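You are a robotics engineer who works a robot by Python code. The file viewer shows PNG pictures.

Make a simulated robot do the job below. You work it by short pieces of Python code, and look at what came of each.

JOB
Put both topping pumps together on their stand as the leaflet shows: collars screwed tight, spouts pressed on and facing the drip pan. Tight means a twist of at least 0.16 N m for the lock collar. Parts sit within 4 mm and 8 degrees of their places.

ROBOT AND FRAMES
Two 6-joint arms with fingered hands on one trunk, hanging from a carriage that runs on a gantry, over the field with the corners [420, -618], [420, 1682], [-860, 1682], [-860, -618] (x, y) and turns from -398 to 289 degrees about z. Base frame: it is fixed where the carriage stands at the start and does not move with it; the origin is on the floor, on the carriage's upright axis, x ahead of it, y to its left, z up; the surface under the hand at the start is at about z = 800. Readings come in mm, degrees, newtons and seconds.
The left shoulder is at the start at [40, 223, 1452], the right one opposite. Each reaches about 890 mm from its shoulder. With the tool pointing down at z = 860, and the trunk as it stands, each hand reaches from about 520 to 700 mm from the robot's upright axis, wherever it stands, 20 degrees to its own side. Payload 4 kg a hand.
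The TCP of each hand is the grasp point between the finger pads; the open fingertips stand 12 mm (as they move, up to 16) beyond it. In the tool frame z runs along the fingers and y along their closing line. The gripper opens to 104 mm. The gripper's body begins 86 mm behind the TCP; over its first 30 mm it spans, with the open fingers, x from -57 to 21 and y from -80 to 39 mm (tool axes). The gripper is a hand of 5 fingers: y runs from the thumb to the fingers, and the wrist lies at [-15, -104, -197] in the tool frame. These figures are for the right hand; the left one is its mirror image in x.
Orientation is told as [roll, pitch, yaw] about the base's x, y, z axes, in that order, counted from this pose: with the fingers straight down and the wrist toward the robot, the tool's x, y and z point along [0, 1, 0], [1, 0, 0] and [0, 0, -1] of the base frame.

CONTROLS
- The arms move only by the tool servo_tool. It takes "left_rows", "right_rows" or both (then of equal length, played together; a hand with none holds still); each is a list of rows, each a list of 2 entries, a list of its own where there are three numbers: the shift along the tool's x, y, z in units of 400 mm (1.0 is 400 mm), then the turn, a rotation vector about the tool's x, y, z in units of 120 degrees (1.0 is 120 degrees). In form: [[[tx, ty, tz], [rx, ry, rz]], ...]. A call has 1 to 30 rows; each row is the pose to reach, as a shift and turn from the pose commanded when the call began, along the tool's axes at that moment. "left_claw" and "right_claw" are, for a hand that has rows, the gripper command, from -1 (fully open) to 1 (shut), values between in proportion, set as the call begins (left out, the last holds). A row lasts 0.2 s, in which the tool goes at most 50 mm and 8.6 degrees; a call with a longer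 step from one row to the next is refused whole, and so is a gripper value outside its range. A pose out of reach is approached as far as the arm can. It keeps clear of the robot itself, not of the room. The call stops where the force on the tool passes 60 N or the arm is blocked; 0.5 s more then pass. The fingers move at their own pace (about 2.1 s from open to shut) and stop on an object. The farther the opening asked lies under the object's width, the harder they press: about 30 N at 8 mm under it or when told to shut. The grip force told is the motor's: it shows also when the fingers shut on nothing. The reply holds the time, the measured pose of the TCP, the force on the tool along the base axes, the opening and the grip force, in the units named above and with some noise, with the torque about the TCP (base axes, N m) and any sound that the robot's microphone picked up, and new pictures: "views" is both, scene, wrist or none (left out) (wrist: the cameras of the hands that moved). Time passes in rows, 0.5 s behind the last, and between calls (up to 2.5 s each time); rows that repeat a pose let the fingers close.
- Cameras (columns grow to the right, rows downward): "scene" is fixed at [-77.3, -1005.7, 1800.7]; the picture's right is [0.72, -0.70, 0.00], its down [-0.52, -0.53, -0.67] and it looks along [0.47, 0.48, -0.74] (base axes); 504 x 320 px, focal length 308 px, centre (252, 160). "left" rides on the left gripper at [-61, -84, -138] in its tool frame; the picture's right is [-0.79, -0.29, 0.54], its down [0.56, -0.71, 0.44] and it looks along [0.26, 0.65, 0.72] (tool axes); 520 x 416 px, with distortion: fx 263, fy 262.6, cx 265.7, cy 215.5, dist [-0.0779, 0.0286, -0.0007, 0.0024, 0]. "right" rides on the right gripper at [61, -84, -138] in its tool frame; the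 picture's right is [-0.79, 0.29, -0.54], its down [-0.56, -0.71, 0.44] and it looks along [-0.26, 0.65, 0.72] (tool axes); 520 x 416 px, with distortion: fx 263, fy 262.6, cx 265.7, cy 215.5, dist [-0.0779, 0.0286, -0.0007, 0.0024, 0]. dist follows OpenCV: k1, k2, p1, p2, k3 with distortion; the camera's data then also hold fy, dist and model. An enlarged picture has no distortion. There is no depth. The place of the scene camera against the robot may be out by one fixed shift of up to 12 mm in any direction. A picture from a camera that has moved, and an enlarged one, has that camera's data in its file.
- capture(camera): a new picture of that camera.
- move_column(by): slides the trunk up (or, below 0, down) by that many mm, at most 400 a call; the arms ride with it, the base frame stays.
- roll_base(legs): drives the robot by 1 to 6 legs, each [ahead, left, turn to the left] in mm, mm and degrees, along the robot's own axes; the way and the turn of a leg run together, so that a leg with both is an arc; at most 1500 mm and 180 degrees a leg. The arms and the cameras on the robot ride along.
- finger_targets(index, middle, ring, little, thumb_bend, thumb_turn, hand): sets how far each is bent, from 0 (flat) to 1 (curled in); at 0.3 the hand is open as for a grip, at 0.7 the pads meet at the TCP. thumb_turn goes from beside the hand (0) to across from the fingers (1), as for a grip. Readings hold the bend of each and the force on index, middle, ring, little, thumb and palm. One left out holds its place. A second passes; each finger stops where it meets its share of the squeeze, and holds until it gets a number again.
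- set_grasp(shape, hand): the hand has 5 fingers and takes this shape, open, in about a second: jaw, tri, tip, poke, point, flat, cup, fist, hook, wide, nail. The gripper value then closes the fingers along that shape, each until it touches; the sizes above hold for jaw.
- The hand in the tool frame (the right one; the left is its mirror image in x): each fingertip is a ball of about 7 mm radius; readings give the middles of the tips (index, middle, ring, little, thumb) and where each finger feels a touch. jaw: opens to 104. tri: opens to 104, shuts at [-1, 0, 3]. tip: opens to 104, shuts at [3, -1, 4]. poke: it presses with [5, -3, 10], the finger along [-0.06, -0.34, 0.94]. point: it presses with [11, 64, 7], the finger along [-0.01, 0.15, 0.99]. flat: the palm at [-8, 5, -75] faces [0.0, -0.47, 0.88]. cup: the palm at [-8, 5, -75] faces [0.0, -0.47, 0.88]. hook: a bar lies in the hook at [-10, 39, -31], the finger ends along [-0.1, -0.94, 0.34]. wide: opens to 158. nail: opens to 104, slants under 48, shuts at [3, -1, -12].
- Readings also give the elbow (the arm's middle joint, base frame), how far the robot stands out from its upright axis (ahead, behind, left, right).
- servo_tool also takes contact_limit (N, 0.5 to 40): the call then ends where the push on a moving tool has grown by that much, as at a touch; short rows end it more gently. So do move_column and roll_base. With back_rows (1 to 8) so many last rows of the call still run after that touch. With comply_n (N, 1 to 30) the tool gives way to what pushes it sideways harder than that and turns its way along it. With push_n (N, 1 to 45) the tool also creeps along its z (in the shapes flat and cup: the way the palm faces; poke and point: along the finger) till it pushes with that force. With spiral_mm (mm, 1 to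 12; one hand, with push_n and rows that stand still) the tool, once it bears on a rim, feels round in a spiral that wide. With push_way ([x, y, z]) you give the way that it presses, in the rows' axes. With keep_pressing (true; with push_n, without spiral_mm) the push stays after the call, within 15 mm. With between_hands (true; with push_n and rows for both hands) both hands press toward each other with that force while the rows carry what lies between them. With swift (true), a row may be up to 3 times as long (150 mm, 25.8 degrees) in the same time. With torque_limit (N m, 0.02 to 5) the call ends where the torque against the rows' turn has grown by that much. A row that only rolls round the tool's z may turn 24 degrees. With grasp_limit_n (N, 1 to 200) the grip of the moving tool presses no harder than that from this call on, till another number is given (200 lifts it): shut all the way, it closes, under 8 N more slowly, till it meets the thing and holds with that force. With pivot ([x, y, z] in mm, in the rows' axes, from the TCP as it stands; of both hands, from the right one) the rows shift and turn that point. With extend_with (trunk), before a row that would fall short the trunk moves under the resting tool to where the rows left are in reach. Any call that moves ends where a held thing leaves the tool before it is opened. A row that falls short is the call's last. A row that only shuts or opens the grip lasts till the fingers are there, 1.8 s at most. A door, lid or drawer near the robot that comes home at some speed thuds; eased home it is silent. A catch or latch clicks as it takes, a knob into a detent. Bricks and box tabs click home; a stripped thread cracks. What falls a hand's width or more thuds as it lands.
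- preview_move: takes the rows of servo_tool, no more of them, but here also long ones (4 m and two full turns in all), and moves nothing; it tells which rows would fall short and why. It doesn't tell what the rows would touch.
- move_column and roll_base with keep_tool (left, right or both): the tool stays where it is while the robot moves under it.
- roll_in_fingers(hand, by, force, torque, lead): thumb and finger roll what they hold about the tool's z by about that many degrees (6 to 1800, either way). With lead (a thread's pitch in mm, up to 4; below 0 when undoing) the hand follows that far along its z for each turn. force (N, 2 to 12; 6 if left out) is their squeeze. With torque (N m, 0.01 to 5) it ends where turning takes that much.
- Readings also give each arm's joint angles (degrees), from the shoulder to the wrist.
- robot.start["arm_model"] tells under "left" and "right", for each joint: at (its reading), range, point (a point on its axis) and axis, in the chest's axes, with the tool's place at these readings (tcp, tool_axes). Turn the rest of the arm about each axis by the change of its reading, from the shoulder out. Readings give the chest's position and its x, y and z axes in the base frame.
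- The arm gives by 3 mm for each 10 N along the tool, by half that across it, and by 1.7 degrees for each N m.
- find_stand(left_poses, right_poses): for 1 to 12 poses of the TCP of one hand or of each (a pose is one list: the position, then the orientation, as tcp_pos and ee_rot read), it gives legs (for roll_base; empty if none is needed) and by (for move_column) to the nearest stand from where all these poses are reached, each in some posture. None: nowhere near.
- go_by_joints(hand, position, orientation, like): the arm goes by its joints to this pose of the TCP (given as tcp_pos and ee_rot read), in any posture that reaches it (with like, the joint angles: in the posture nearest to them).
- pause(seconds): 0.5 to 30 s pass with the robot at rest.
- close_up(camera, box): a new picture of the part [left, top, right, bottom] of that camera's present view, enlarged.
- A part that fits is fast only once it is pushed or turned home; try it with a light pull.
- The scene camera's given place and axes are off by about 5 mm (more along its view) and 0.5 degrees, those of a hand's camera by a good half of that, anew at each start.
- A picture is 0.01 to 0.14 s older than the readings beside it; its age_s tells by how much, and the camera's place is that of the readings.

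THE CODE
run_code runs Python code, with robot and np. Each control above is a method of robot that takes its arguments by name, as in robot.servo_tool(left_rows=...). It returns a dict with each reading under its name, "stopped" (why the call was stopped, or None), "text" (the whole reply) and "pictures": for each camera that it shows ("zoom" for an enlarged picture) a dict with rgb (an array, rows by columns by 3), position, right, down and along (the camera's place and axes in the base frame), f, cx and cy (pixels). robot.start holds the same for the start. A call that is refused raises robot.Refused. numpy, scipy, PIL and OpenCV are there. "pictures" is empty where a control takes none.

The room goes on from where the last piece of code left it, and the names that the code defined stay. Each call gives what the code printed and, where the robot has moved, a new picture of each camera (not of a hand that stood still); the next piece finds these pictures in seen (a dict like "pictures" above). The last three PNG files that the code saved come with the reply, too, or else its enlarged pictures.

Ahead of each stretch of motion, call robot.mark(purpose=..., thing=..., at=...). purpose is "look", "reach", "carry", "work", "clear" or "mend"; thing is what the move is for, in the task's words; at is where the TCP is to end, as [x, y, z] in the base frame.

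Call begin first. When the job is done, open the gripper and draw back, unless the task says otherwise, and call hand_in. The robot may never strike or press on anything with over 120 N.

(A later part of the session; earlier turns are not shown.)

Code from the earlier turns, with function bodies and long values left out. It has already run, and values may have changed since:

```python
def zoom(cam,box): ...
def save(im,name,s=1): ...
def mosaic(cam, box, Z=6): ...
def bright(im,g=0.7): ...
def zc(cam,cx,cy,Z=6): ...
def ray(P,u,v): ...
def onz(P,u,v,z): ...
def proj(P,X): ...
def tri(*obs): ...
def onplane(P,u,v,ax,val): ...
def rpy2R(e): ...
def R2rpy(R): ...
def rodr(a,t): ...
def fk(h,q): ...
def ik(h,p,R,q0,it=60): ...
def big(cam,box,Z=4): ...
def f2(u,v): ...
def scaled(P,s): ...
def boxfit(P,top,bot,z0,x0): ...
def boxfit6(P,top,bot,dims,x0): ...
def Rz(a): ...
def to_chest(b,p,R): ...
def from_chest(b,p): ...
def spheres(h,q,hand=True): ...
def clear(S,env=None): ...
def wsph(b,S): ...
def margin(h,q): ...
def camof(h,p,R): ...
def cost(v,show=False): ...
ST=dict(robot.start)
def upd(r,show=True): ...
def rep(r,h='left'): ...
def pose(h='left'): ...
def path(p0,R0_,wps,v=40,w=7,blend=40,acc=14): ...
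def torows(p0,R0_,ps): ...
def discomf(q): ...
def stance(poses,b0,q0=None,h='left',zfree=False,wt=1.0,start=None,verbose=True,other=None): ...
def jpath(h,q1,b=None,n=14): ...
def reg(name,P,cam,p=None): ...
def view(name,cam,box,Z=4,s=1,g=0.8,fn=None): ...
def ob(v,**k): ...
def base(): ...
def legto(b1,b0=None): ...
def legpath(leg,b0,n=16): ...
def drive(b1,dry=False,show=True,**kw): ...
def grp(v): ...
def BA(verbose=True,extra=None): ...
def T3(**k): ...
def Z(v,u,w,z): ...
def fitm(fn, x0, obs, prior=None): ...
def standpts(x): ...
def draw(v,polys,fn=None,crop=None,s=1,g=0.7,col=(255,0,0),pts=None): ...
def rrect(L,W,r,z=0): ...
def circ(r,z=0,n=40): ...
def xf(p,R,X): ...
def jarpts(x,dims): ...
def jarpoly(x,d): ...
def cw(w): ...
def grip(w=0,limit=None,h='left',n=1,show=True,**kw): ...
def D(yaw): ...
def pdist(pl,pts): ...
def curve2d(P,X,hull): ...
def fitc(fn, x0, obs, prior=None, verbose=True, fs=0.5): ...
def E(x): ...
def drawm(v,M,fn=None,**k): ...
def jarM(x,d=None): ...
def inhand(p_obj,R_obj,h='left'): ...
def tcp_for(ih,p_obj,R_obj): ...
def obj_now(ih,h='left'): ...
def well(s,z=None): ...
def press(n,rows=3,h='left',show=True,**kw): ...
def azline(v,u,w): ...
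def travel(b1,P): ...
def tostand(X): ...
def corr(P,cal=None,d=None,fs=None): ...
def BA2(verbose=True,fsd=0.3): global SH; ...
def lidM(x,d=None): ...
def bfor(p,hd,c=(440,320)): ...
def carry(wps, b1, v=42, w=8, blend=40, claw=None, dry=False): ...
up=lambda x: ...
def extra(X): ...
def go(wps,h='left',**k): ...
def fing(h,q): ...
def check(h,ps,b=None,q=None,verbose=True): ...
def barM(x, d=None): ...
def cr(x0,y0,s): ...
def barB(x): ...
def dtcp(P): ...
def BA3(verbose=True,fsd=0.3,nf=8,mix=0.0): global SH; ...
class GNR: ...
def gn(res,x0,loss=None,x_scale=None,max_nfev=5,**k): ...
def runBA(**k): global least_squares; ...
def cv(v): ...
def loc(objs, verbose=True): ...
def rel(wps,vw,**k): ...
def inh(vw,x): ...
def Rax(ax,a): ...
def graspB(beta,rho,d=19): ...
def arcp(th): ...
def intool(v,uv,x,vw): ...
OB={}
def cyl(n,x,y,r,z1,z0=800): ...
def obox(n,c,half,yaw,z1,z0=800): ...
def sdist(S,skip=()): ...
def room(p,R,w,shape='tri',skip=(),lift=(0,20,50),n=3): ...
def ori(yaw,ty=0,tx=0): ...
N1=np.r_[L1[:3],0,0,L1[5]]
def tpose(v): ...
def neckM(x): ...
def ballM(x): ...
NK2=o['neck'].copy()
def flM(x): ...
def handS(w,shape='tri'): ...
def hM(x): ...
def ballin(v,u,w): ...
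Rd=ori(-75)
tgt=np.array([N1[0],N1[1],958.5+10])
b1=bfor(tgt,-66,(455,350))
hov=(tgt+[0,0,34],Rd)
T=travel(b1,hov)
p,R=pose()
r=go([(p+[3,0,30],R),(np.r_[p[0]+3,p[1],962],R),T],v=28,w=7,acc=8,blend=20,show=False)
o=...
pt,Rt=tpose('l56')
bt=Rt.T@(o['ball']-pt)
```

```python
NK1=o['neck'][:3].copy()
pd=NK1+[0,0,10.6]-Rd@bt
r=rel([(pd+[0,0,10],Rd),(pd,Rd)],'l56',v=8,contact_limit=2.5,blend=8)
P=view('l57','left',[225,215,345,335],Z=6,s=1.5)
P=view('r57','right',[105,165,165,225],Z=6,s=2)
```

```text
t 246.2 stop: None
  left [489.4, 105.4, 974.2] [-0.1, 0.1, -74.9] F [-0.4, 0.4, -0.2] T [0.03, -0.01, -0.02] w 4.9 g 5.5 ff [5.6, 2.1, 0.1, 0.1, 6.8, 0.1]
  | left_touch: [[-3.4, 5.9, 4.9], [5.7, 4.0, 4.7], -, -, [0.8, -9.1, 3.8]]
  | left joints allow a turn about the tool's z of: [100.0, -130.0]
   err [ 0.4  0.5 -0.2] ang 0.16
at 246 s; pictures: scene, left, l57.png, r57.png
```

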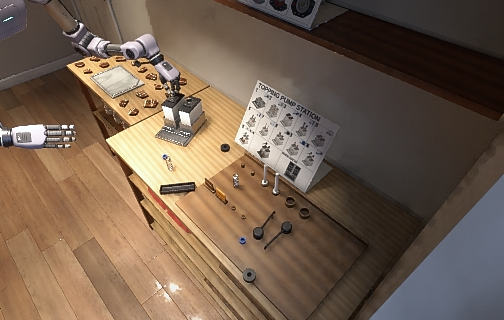

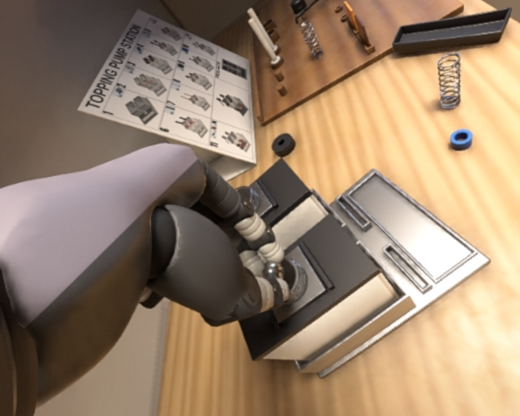

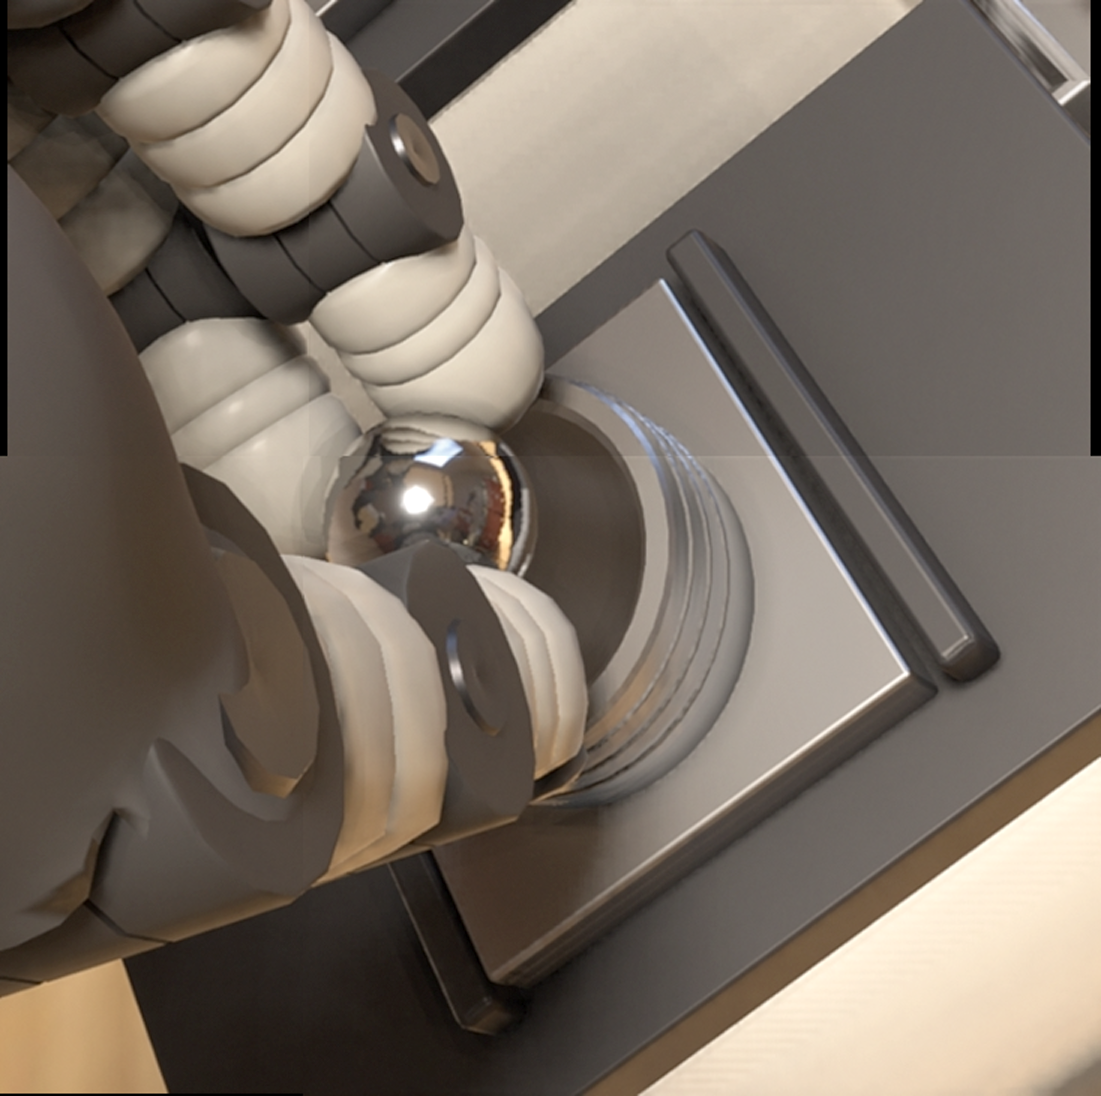

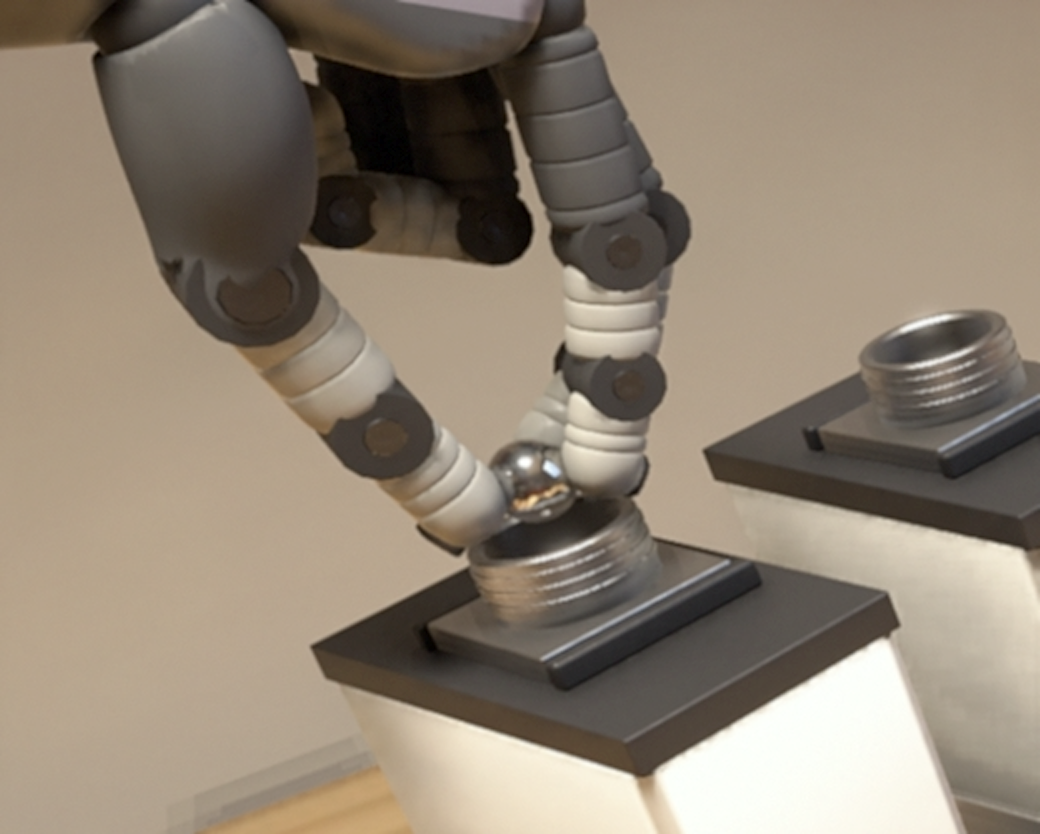

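```python
o=loc(dict(neck=dict(fn=flM,x=np.r_[NK1,21.3],sd=[3,3,0.7,3],obs=[('l57','bore',[(550,412),(612,455),(645,545),(630,625)]),('l57','Pfr',(663,280)),('l57','Pfl',(908,672)),('l57','Pbl',(492,980)),('r57','Pc',(550,530))]),
 ball=dict(fn=ballM,x=pose()[0]-[0,0,5],obs=[('l57','Pc',(430,523)),('r57','Pc',(534,481))])))
d=o['ball']-o['neck'][:3]; print(d)
if np.hypot(*d[:2])<2:
    robot.mark(purpose='clear',thing='second ball',at=[489,105,1000])
    r=grip(30,n=3); print(r['left_bend'],r['left_fingertips'])
    P=view('l58','left',[225,215,345,335],Z=6,s=1.5)
```

```text
neck [489.13, 107.01, 959.77, 21.37] sd [0.8, 0.66, 0.6, 0.4]
ball [489.17, 106.41, 969.7] sd [0.95, 0.71, 0.79]
[ 0.  -0.6  9.9]
t 248.7 stop: None
  left [490.7, 105.3, 973.9] [-0.1, 0.1, -74.9] F [-0.3, -1.1, -0.4] T [0.01, 0.01, 0.01] w 29.9 g 0.0 ff [0.0, 0.0, 0.0, 0.1, 0.0, 0.0]
  | left joints allow a turn about the tool's z of: [100.0, -130.0]
  | heard: thud
[0.58, 0.59, 0.95, 0.96, 0.59, 1.0] [[-7.8, 21.8, 3.7], [10.2, 21.3, 4.3], [25.9, -8.3, -54.4], [42.2, -10.3, -62.2], [0.0, -22.5, 2.9]]
at 249 s; pictures: scene, left, l58.png
```

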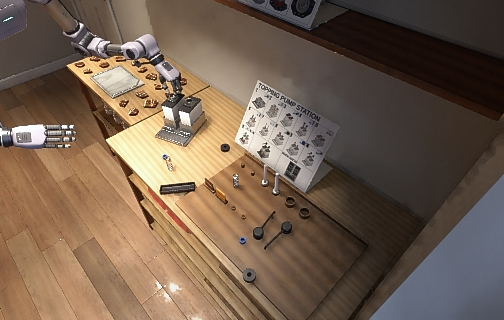

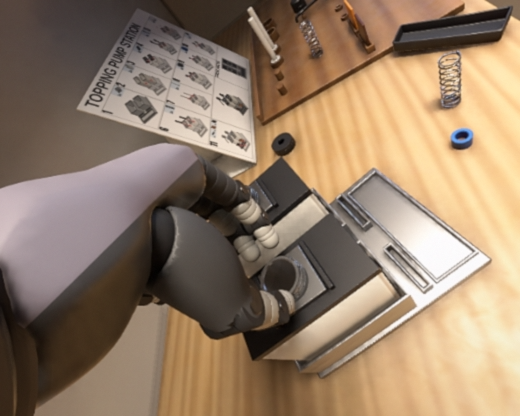

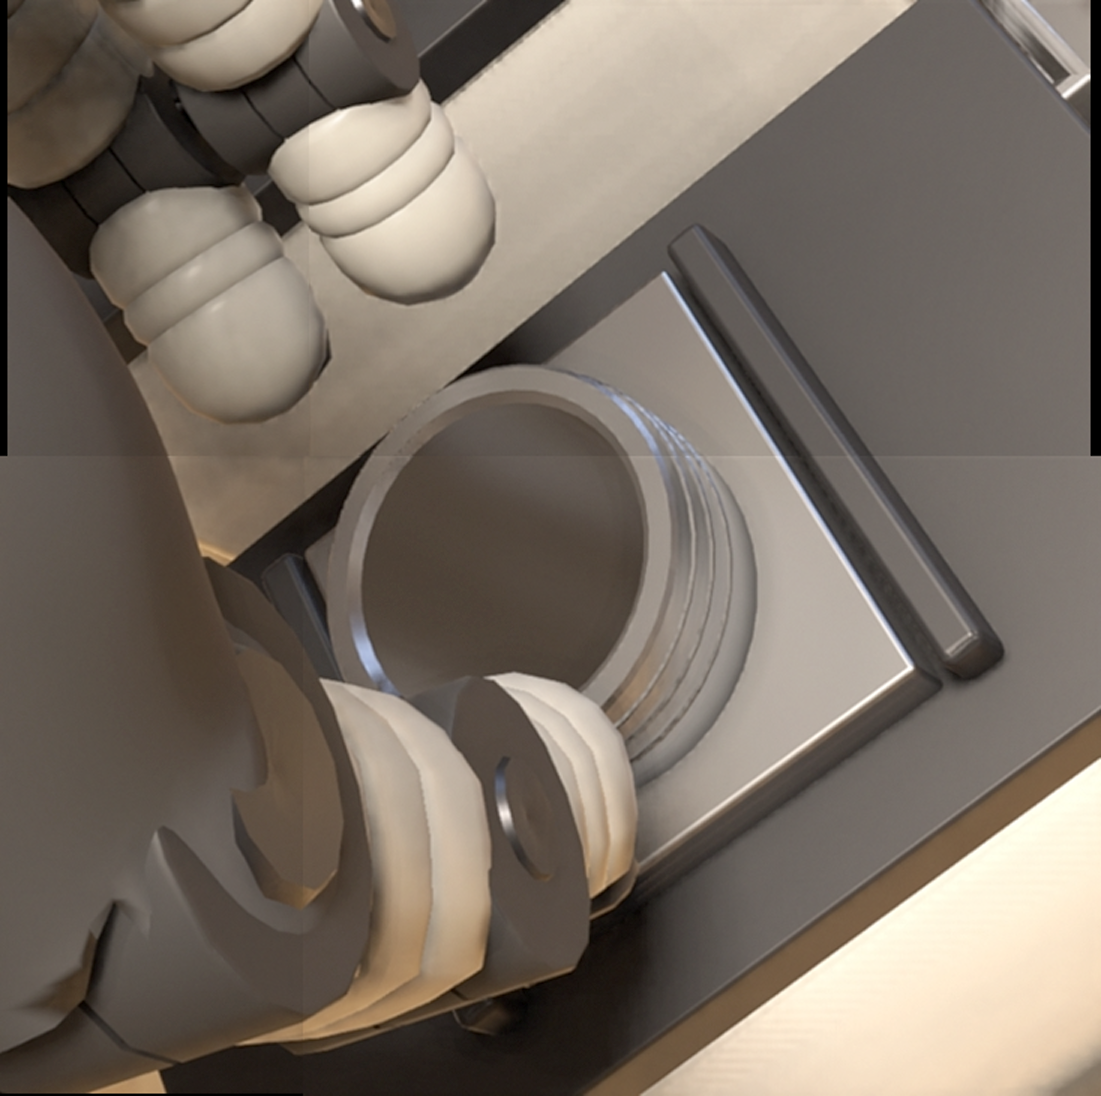

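```python
SPR=[11.0,66.0]
def sprM(x,d=None):
    # origin: middle of the lower end
    d=SPR if d is None else d; R=E(np.r_[x[3:5],0]) if len(x)>3 else np.eye(3); f=lambda X:xf(x[:3],R,X)
    return dict(H=f(np.r_[circ(d[0],0),circ(d[0],d[1])]),Pb=f([[0,0,1]]),Pt=f([[0,0,d[1]-1]]))
obs=[('l56c','Pt',(415,393)),('l56c','Pb',(418,621)),('r56c','Pt',(529,238)),('r56c','Pb',(562,458)),('l39b','Pt',(560,380)),('l39b','Pb',(561,590)),
 ('l56c','H',[(350,420),(354,490),(358,580),(359,635),(482,385),(480,450),(477,530),(476,605)]),('l39b','H',[(501,400),(503,470),(507,550),(510,595),(619,375),(617,460),(615,540)]),('r56c','H',[(484,240),(494,315),(507,390),(517,450),(577,232),(587,320),(599,405)])]
x=fitc(lambda x,v:sprM(x[:3],x[3:5]),[287.7,-123.8,802,11,66],obs)
SP1=x[:3].copy(); print(base())
for yaw in (-75,-90):
    pgs=np.r_[SP1[:2],SP1[2]+x[4]-6]
    check('left',[(pgs+[0,0,130],ori(yaw)),(pgs,ori(yaw))])
    check('left',[(np.r_[NK2[:2],1040],ori(yaw)),(np.r_[NK2[:2],975],ori(yaw))])
    print(room(pgs,ori(yaw),44,'tri',skip=('spring1',)))
```

```text
fit [287.21, -126.37, 797.52, 11.07, 69.19] sd [0.09, 0.11, 0.24, 0.08, 0.35] 
 res [0.4, 0.6, 0.4, 0.2, -0.1, -0.9, -0.2, 0.0, -1.5, -0.1, -1.0, -0.3, -0.8, -0.7, -0.9, -1.4, 0.3, 0.4, 0.7, 0.4, 1.0, 0.6, 0.5, 0.7, -1.5, -1.4, -1.3, 0.4, -0.0, 0.3, 0.4, -0.3, 0.1, -0.1]
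[ -13.1  374.8  -66.2 1452.3]
check left n 2 ikerr 27.3 margin 0 dq 45 j2min -23 clear (99.0, 'table', 18) q [ 20.2 -19.2   0.   54.  -21.1 -39.1   4.1]
check left n 2 ikerr 0.1 margin 38 dq 19 j2min 15 clear (59.0, 'neck2', 18) q [ 10.2  15.5   0.   93.9  20.7 -67.3  -8.1]
[(50.0, 'ring1'), (145.2, 'choc'), (145.6, 'chH')]
check left n 2 ikerr 0.0 margin 1 dq 44 j2min -22 clear (96.0, 'jars', 14) q [ 21.7 -16.7   0.   56.4  -3.2 -43.9 -20.8]
check left n 2 ikerr 0.1 margin 37 dq 20 j2min 19 clear (59.0, 'neck2', 18) q [ 12.2  19.4   0.   91.8  34.1 -69.8 -24.1]
[(47.2, 'ring1'), (143.5, 'choc'), (144.3, 'chH')]
at 249 s; pictures: none, as the robot has not moved
```

```python
Rg=ori(-75); pg=np.array([287.5,-125.5,863.0])
robot.mark(purpose='reach',thing='first spring',at=[float(v) for v in pg])
b1=bfor(pg,-66,(455,350)); T=travel(b1,(np.r_[pg[:2],1000],Rg)); print(b1,T[0])
carry([T],b1,v=20,claw=cw(42))
r=go([(pg+[0,0,36],Rg)],v=28,acc=10)
P=view('l59','left',[215,215,389,389],Z=6)
P=view('r59','right',[110,190,210,310],Z=6,s=1.4)
```

```text
[-217.3  147.8  -66.  1453. ] [ 490.7   99.7 1000. ]
   err [-0.6  0.5  1.8] ang 0.20
leg [ 124.8 -278.7    0.2] {'left': (32.0, 'neck1', 27), 'right': (270.0, 'table', 25)} ymin 148 tcp max x 490 end [ 286.9 -125.  1001.8]
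t 252.1 stop: None
  left [282.8, -123.9, 1000.0] [-0.2, -0.1, -75.4] F [-0.4, 0.2, 0.1] T [-0.03, -0.01, -0.01] w 40.5 g 0.1 ff [0.1, 0.0, 0.0, 0.1, 0.1, 0.0]
t 253.6 stop: None
  left [287.1, -123.7, 898.1] [0.3, 0.5, -74.9] F [0.5, 0.0, 0.3] T [-0.01, 0.02, 0.03] w 40.5 g 0.2 ff [0.1, 0.0, 0.0, 0.0, 0.0, 0.1]
  | left joints allow a turn about the tool's z of: [150.0, -180.0]
   err [-0.4  1.8 -0.9] ang 0.59
at 254 s; pictures: scene, right, left, l59.png, r59.png
```

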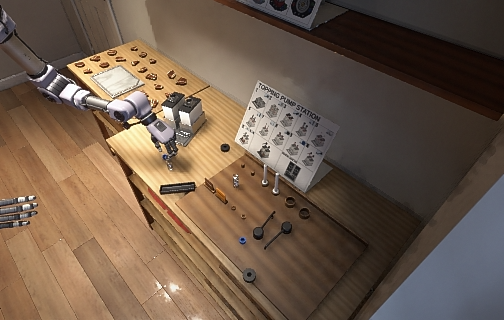

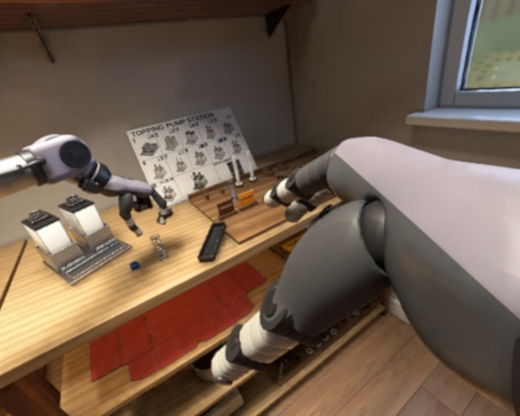

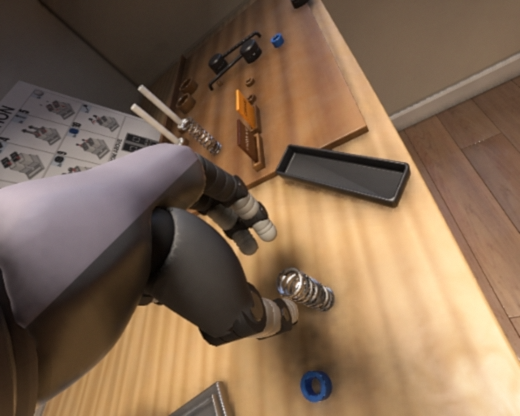

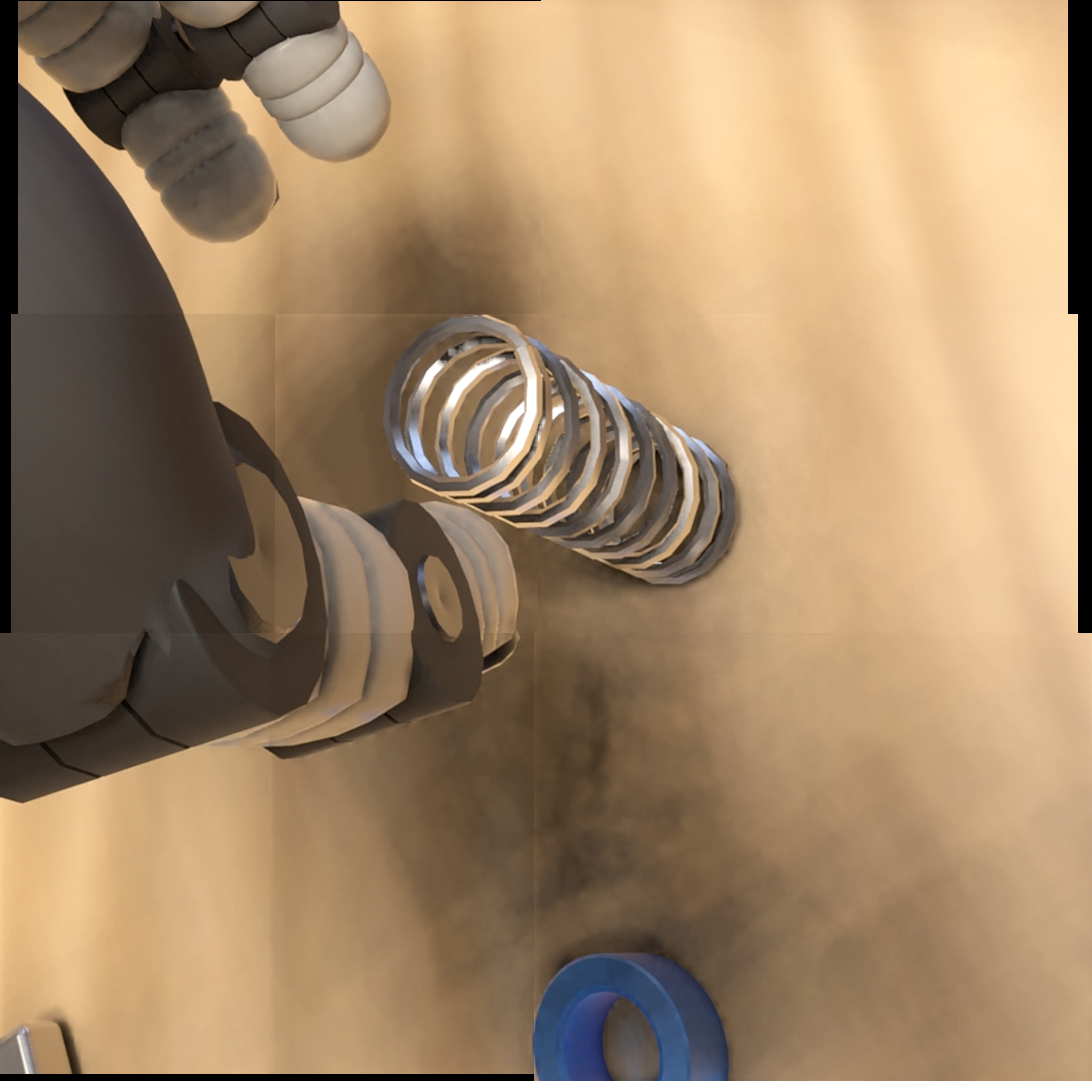

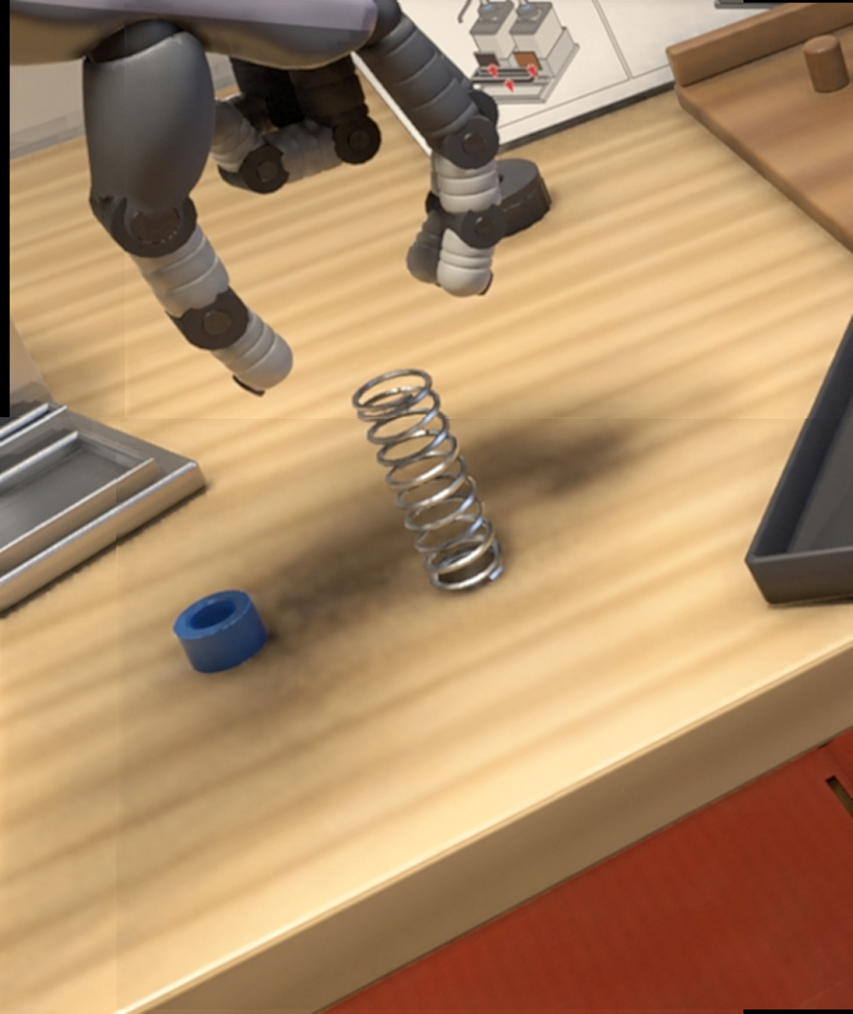

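```python
obs=[('l59','Pt',(463,402)),('r59','Pt',(393,388)),('r59','Pb',(466,568)),('l59','H',[(385,410),(402,358),(440,322),(483,315),(545,343),(600,378),(680,427),(724,460),(739,510),(722,560),(668,585),(590,561),(520,527),(440,496),(400,466)]),
('r59','H',[(353,400),(377,456),(404,524),(429,574),(431,379),(457,447),(484,510),(504,563),(460,590),(400,369)])]
o=loc(dict(s=dict(fn=lambda x:sprM(x[:3],x[3:5]),x=np.array([287.5,-125,802,11,67]),sd=[5,5,1.5,1,3],obs=obs)))
SP1=o['s'][:3]; SPR=list(o['s'][3:5]); drawm('l59',sprM(SP1),'a.png',crop=(300,250,850,680),s=1.5)
P=view('l59b','left',[265,130,425,220],Z=6)
P=view('r59b','right',[185,215,245,275],Z=6,s=2)
```

```text
big res s r59 Pt [-0.3  1.2]
s [288.17, -123.93, 802.26, 11.07, 66.5] sd [0.97, 0.73, 1.11, 0.12, 0.52]
at 254 s; pictures: a.png, l59b.png, r59b.png
```

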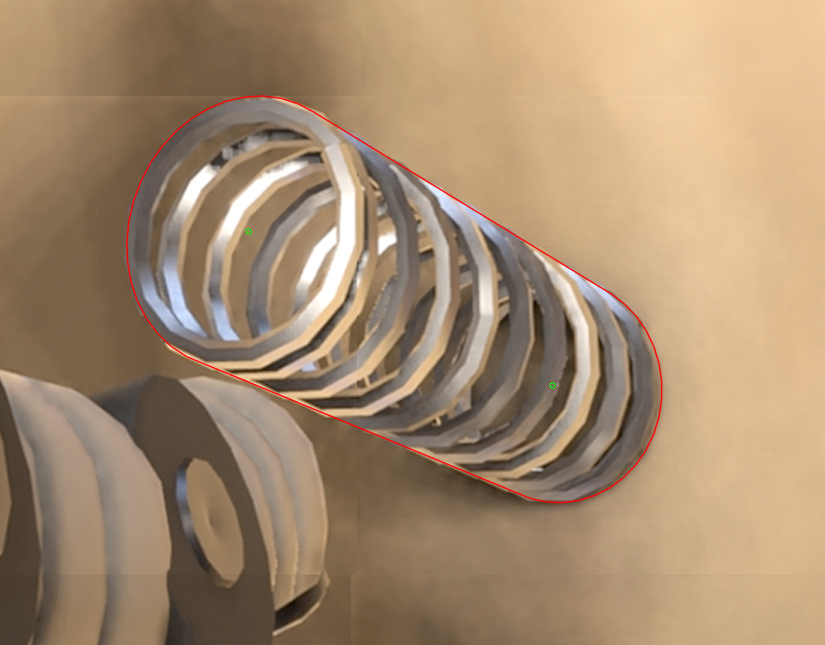

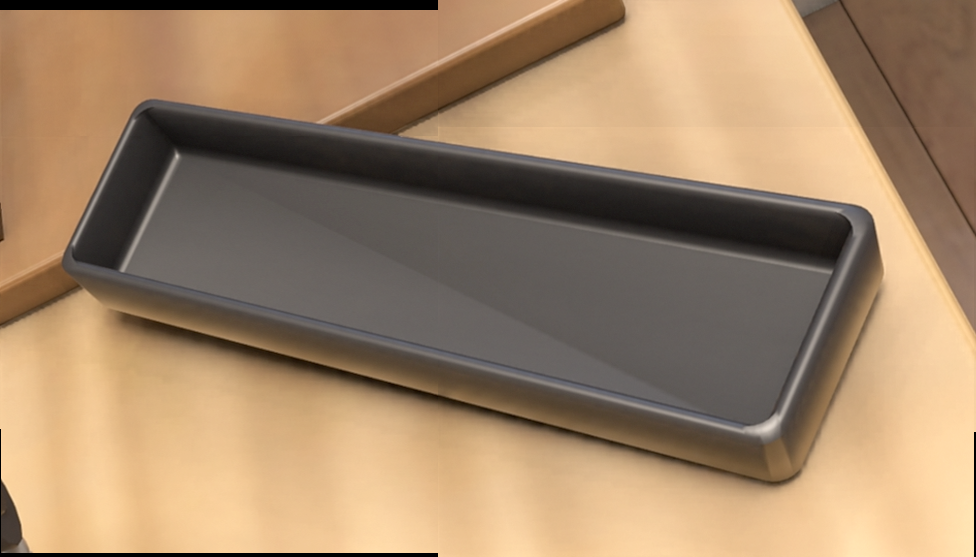

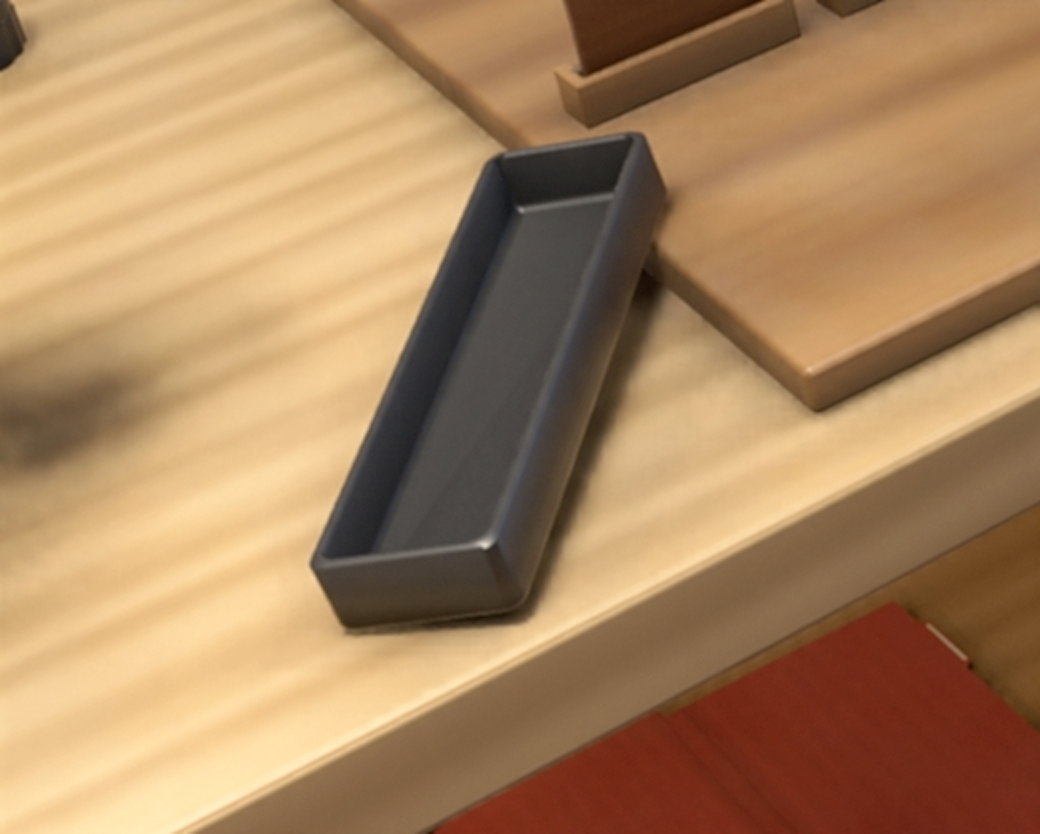

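```python
pg=SP1+[0,0,SPR[1]-11]-Rg@np.array([1,-0.5,3.6]); print(pg)
r=rel([(pg,Rg)],'l59',v=12,contact_limit=2)
P=view('l60','left',[215,215,389,389],Z=6)
```

```text
[ 287.3 -124.7  861.4]
t 256.1 stop: None
  left [286.9, -124.4, 863.0] [0.1, -0.1, -74.9] F [-0.7, 0.8, 0.5] T [0.0, -0.02, -0.01] w 40.5 g 0.0 ff [0.0, 0.1, 0.1, 0.0, 0.1, 0.1]
  | left joints allow a turn about the tool's z of: [120.0, -180.0]
   err [-0.3 -0.8  2.3] ang 0.18
at 256 s; pictures: scene, left, l60.png
```

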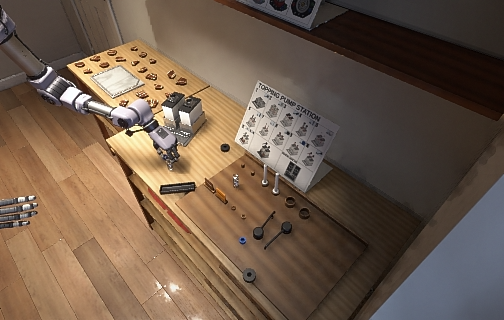

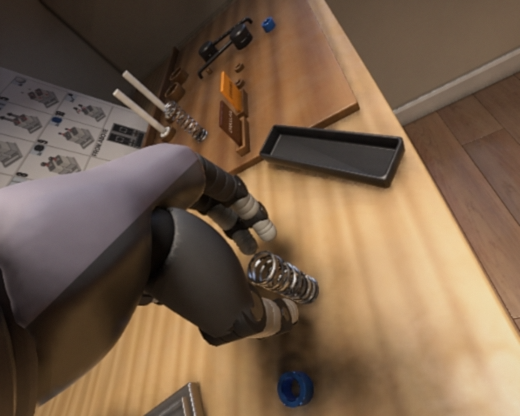

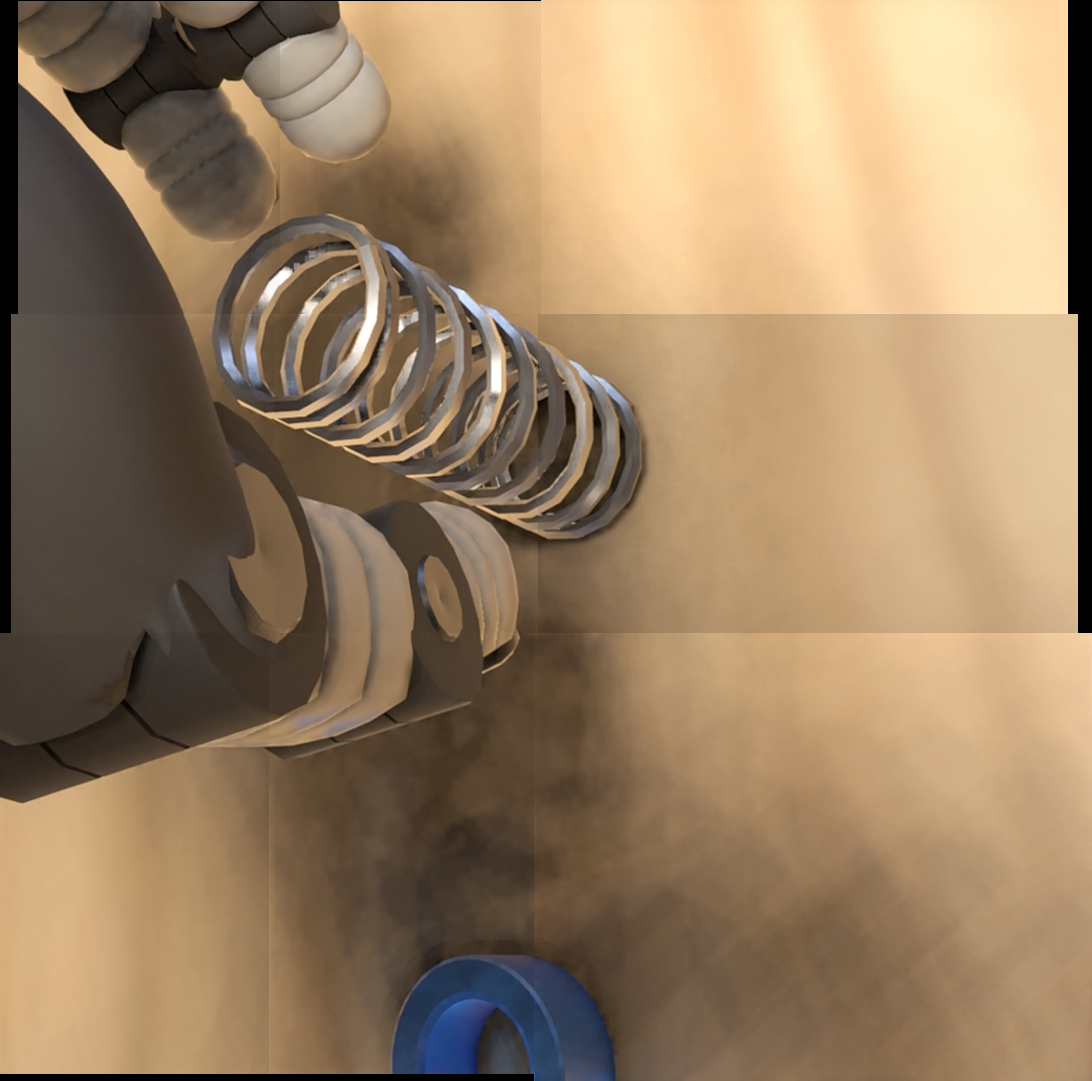

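```python
o=loc(dict(s=dict(fn=lambda x:sprM(x[:3]),x=SP1,sd=[5,5,0.5],obs=[('l60','H',[(213,325),(232,262),(280,222),(330,213),(400,248),(465,292),(600,378),(632,405),(643,462),(622,510),(560,540),(505,521),(372,461),(280,425),(232,388)])])))
pt,Rt=tpose('l60'); c=Rt.T@(o['s']+[0,0,SPR[1]-10]-pt); print(c)
assert np.hypot(c[0]-1,c[1]+0.5)<2.5
r=grip(0,limit=8,n=7); print(r['left_fingertips'])
P=view('l61','left',[215,215,389,389],Z=6)
```

```text
s [288.48, -124.45, 802.35] sd [0.82, 0.79, 0.45]
[0.9 0.2 3.8]
t 258.6 stop: None
  left [287.1, -123.9, 862.2] [0.1, -0.1, -74.9] F [0.5, -0.8, 0.5] T [-0.04, 0.01, 0.01] w 14.4 g 5.2 ff [2.5, 3.1, 0.1, 0.1, 5.3, 0.0]
  | left_touch: [[-4.1, 11.5, 3.9], [5.9, 9.3, 4.3], -, -, [0.7, -8.7, 3.5]]
  | left joints allow a turn about the tool's z of: [120.0, -180.0]
[[-6.4, 17.0, 4.0], [10.2, 13.8, 3.8], [26.6, -5.6, -64.2], [42.2, -7.8, -69.4], [-0.3, -14.9, 3.3]]
at 259 s; pictures: scene, left, l61.png
```

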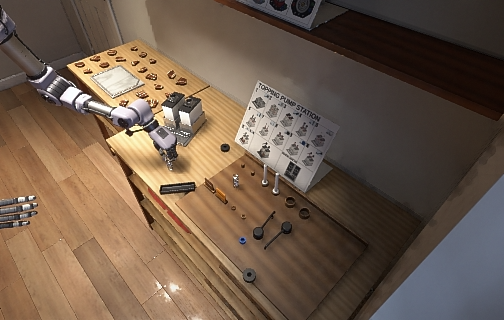

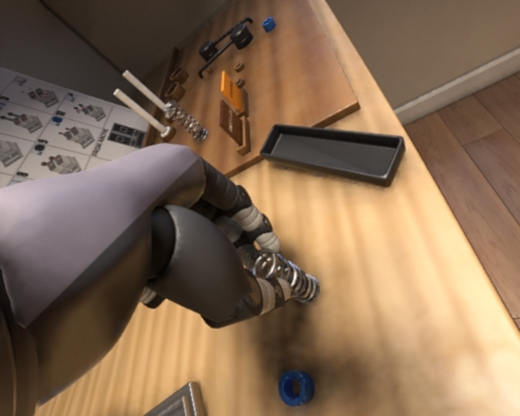

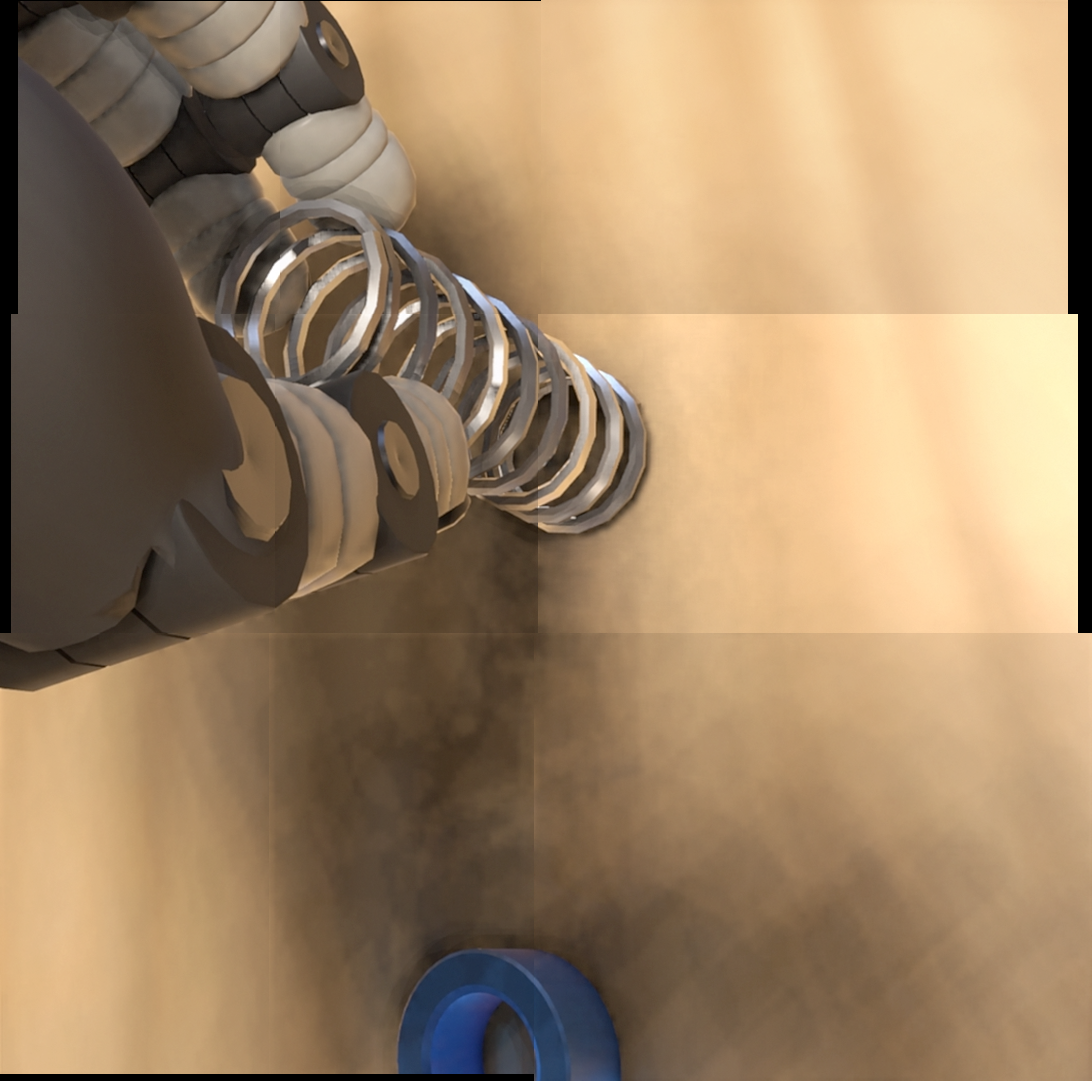

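```python
del OB['spring1']
Rd=ori(-75); hov=(np.r_[NK1[:2],959+16+60]-Rd@np.array([1,1,0]),Rd)
robot.mark(purpose='carry',thing='first spring',at=[489,106,975])
b1=bfor(hov[0],-66,(455,350)); T=travel(b1,hov); print(b1,T[0]); check('left',[hov,(hov[0]-[0,0,65],Rd)],b1)
p,R=pose()
r=go([(p+[0,0,40],R),T],v=32,acc=9,blend=20,show=False)
assert r['left_gripper_force']>3 and not r['stopped']
drive(b1); print(ST['left_fingertips'])
P=view('l62','left',[235,230,365,350],Z=6,s=1.35)
P=view('r62','right',[95,130,175,230],Z=6,s=1.7)
```

```text
[ -17.   380.4  -66.  1453. ] [ 281.5 -122.6 1035. ]
check left n 2 ikerr 0.1 margin 26 dq 29 j2min 21 clear (54.0, 'neck1', 18) q [ -5.4  20.7   0.  109.2  22.6 -65.5  -2.3]
   err [0.6 0.8 0.4] ang 0.38
leg [-125.7  281.4    0. ] {'left': (64.0, 'neck1', 22), 'right': (271.0, 'table', 25)} ymin 151 tcp max x 488 end [ 488.3  107.8 1035.4]
t 263.2 stop: None
  left [485.5, 106.8, 1035.5] [-0.2, -0.4, -75.5] F [0.5, 0.3, -1.1] T [0.01, 0.03, -0.01] w 15.5 g 5.5 ff [2.9, 3.0, 0.1, 0.0, 5.3, 0.1]
  | left_touch: [[-3.1, 12.8, 3.7], [7.4, 9.7, 3.7], -, -, [0.1, -9.0, 3.6]]
[[-7.3, 15.8, 3.0], [10.2, 13.8, 3.8], [26.8, -4.2, -65.2], [42.5, -6.7, -69.2], [-0.3, -14.9, 3.3]]
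at 263 s; pictures: scene, right, left, l62.png, r62.png
```

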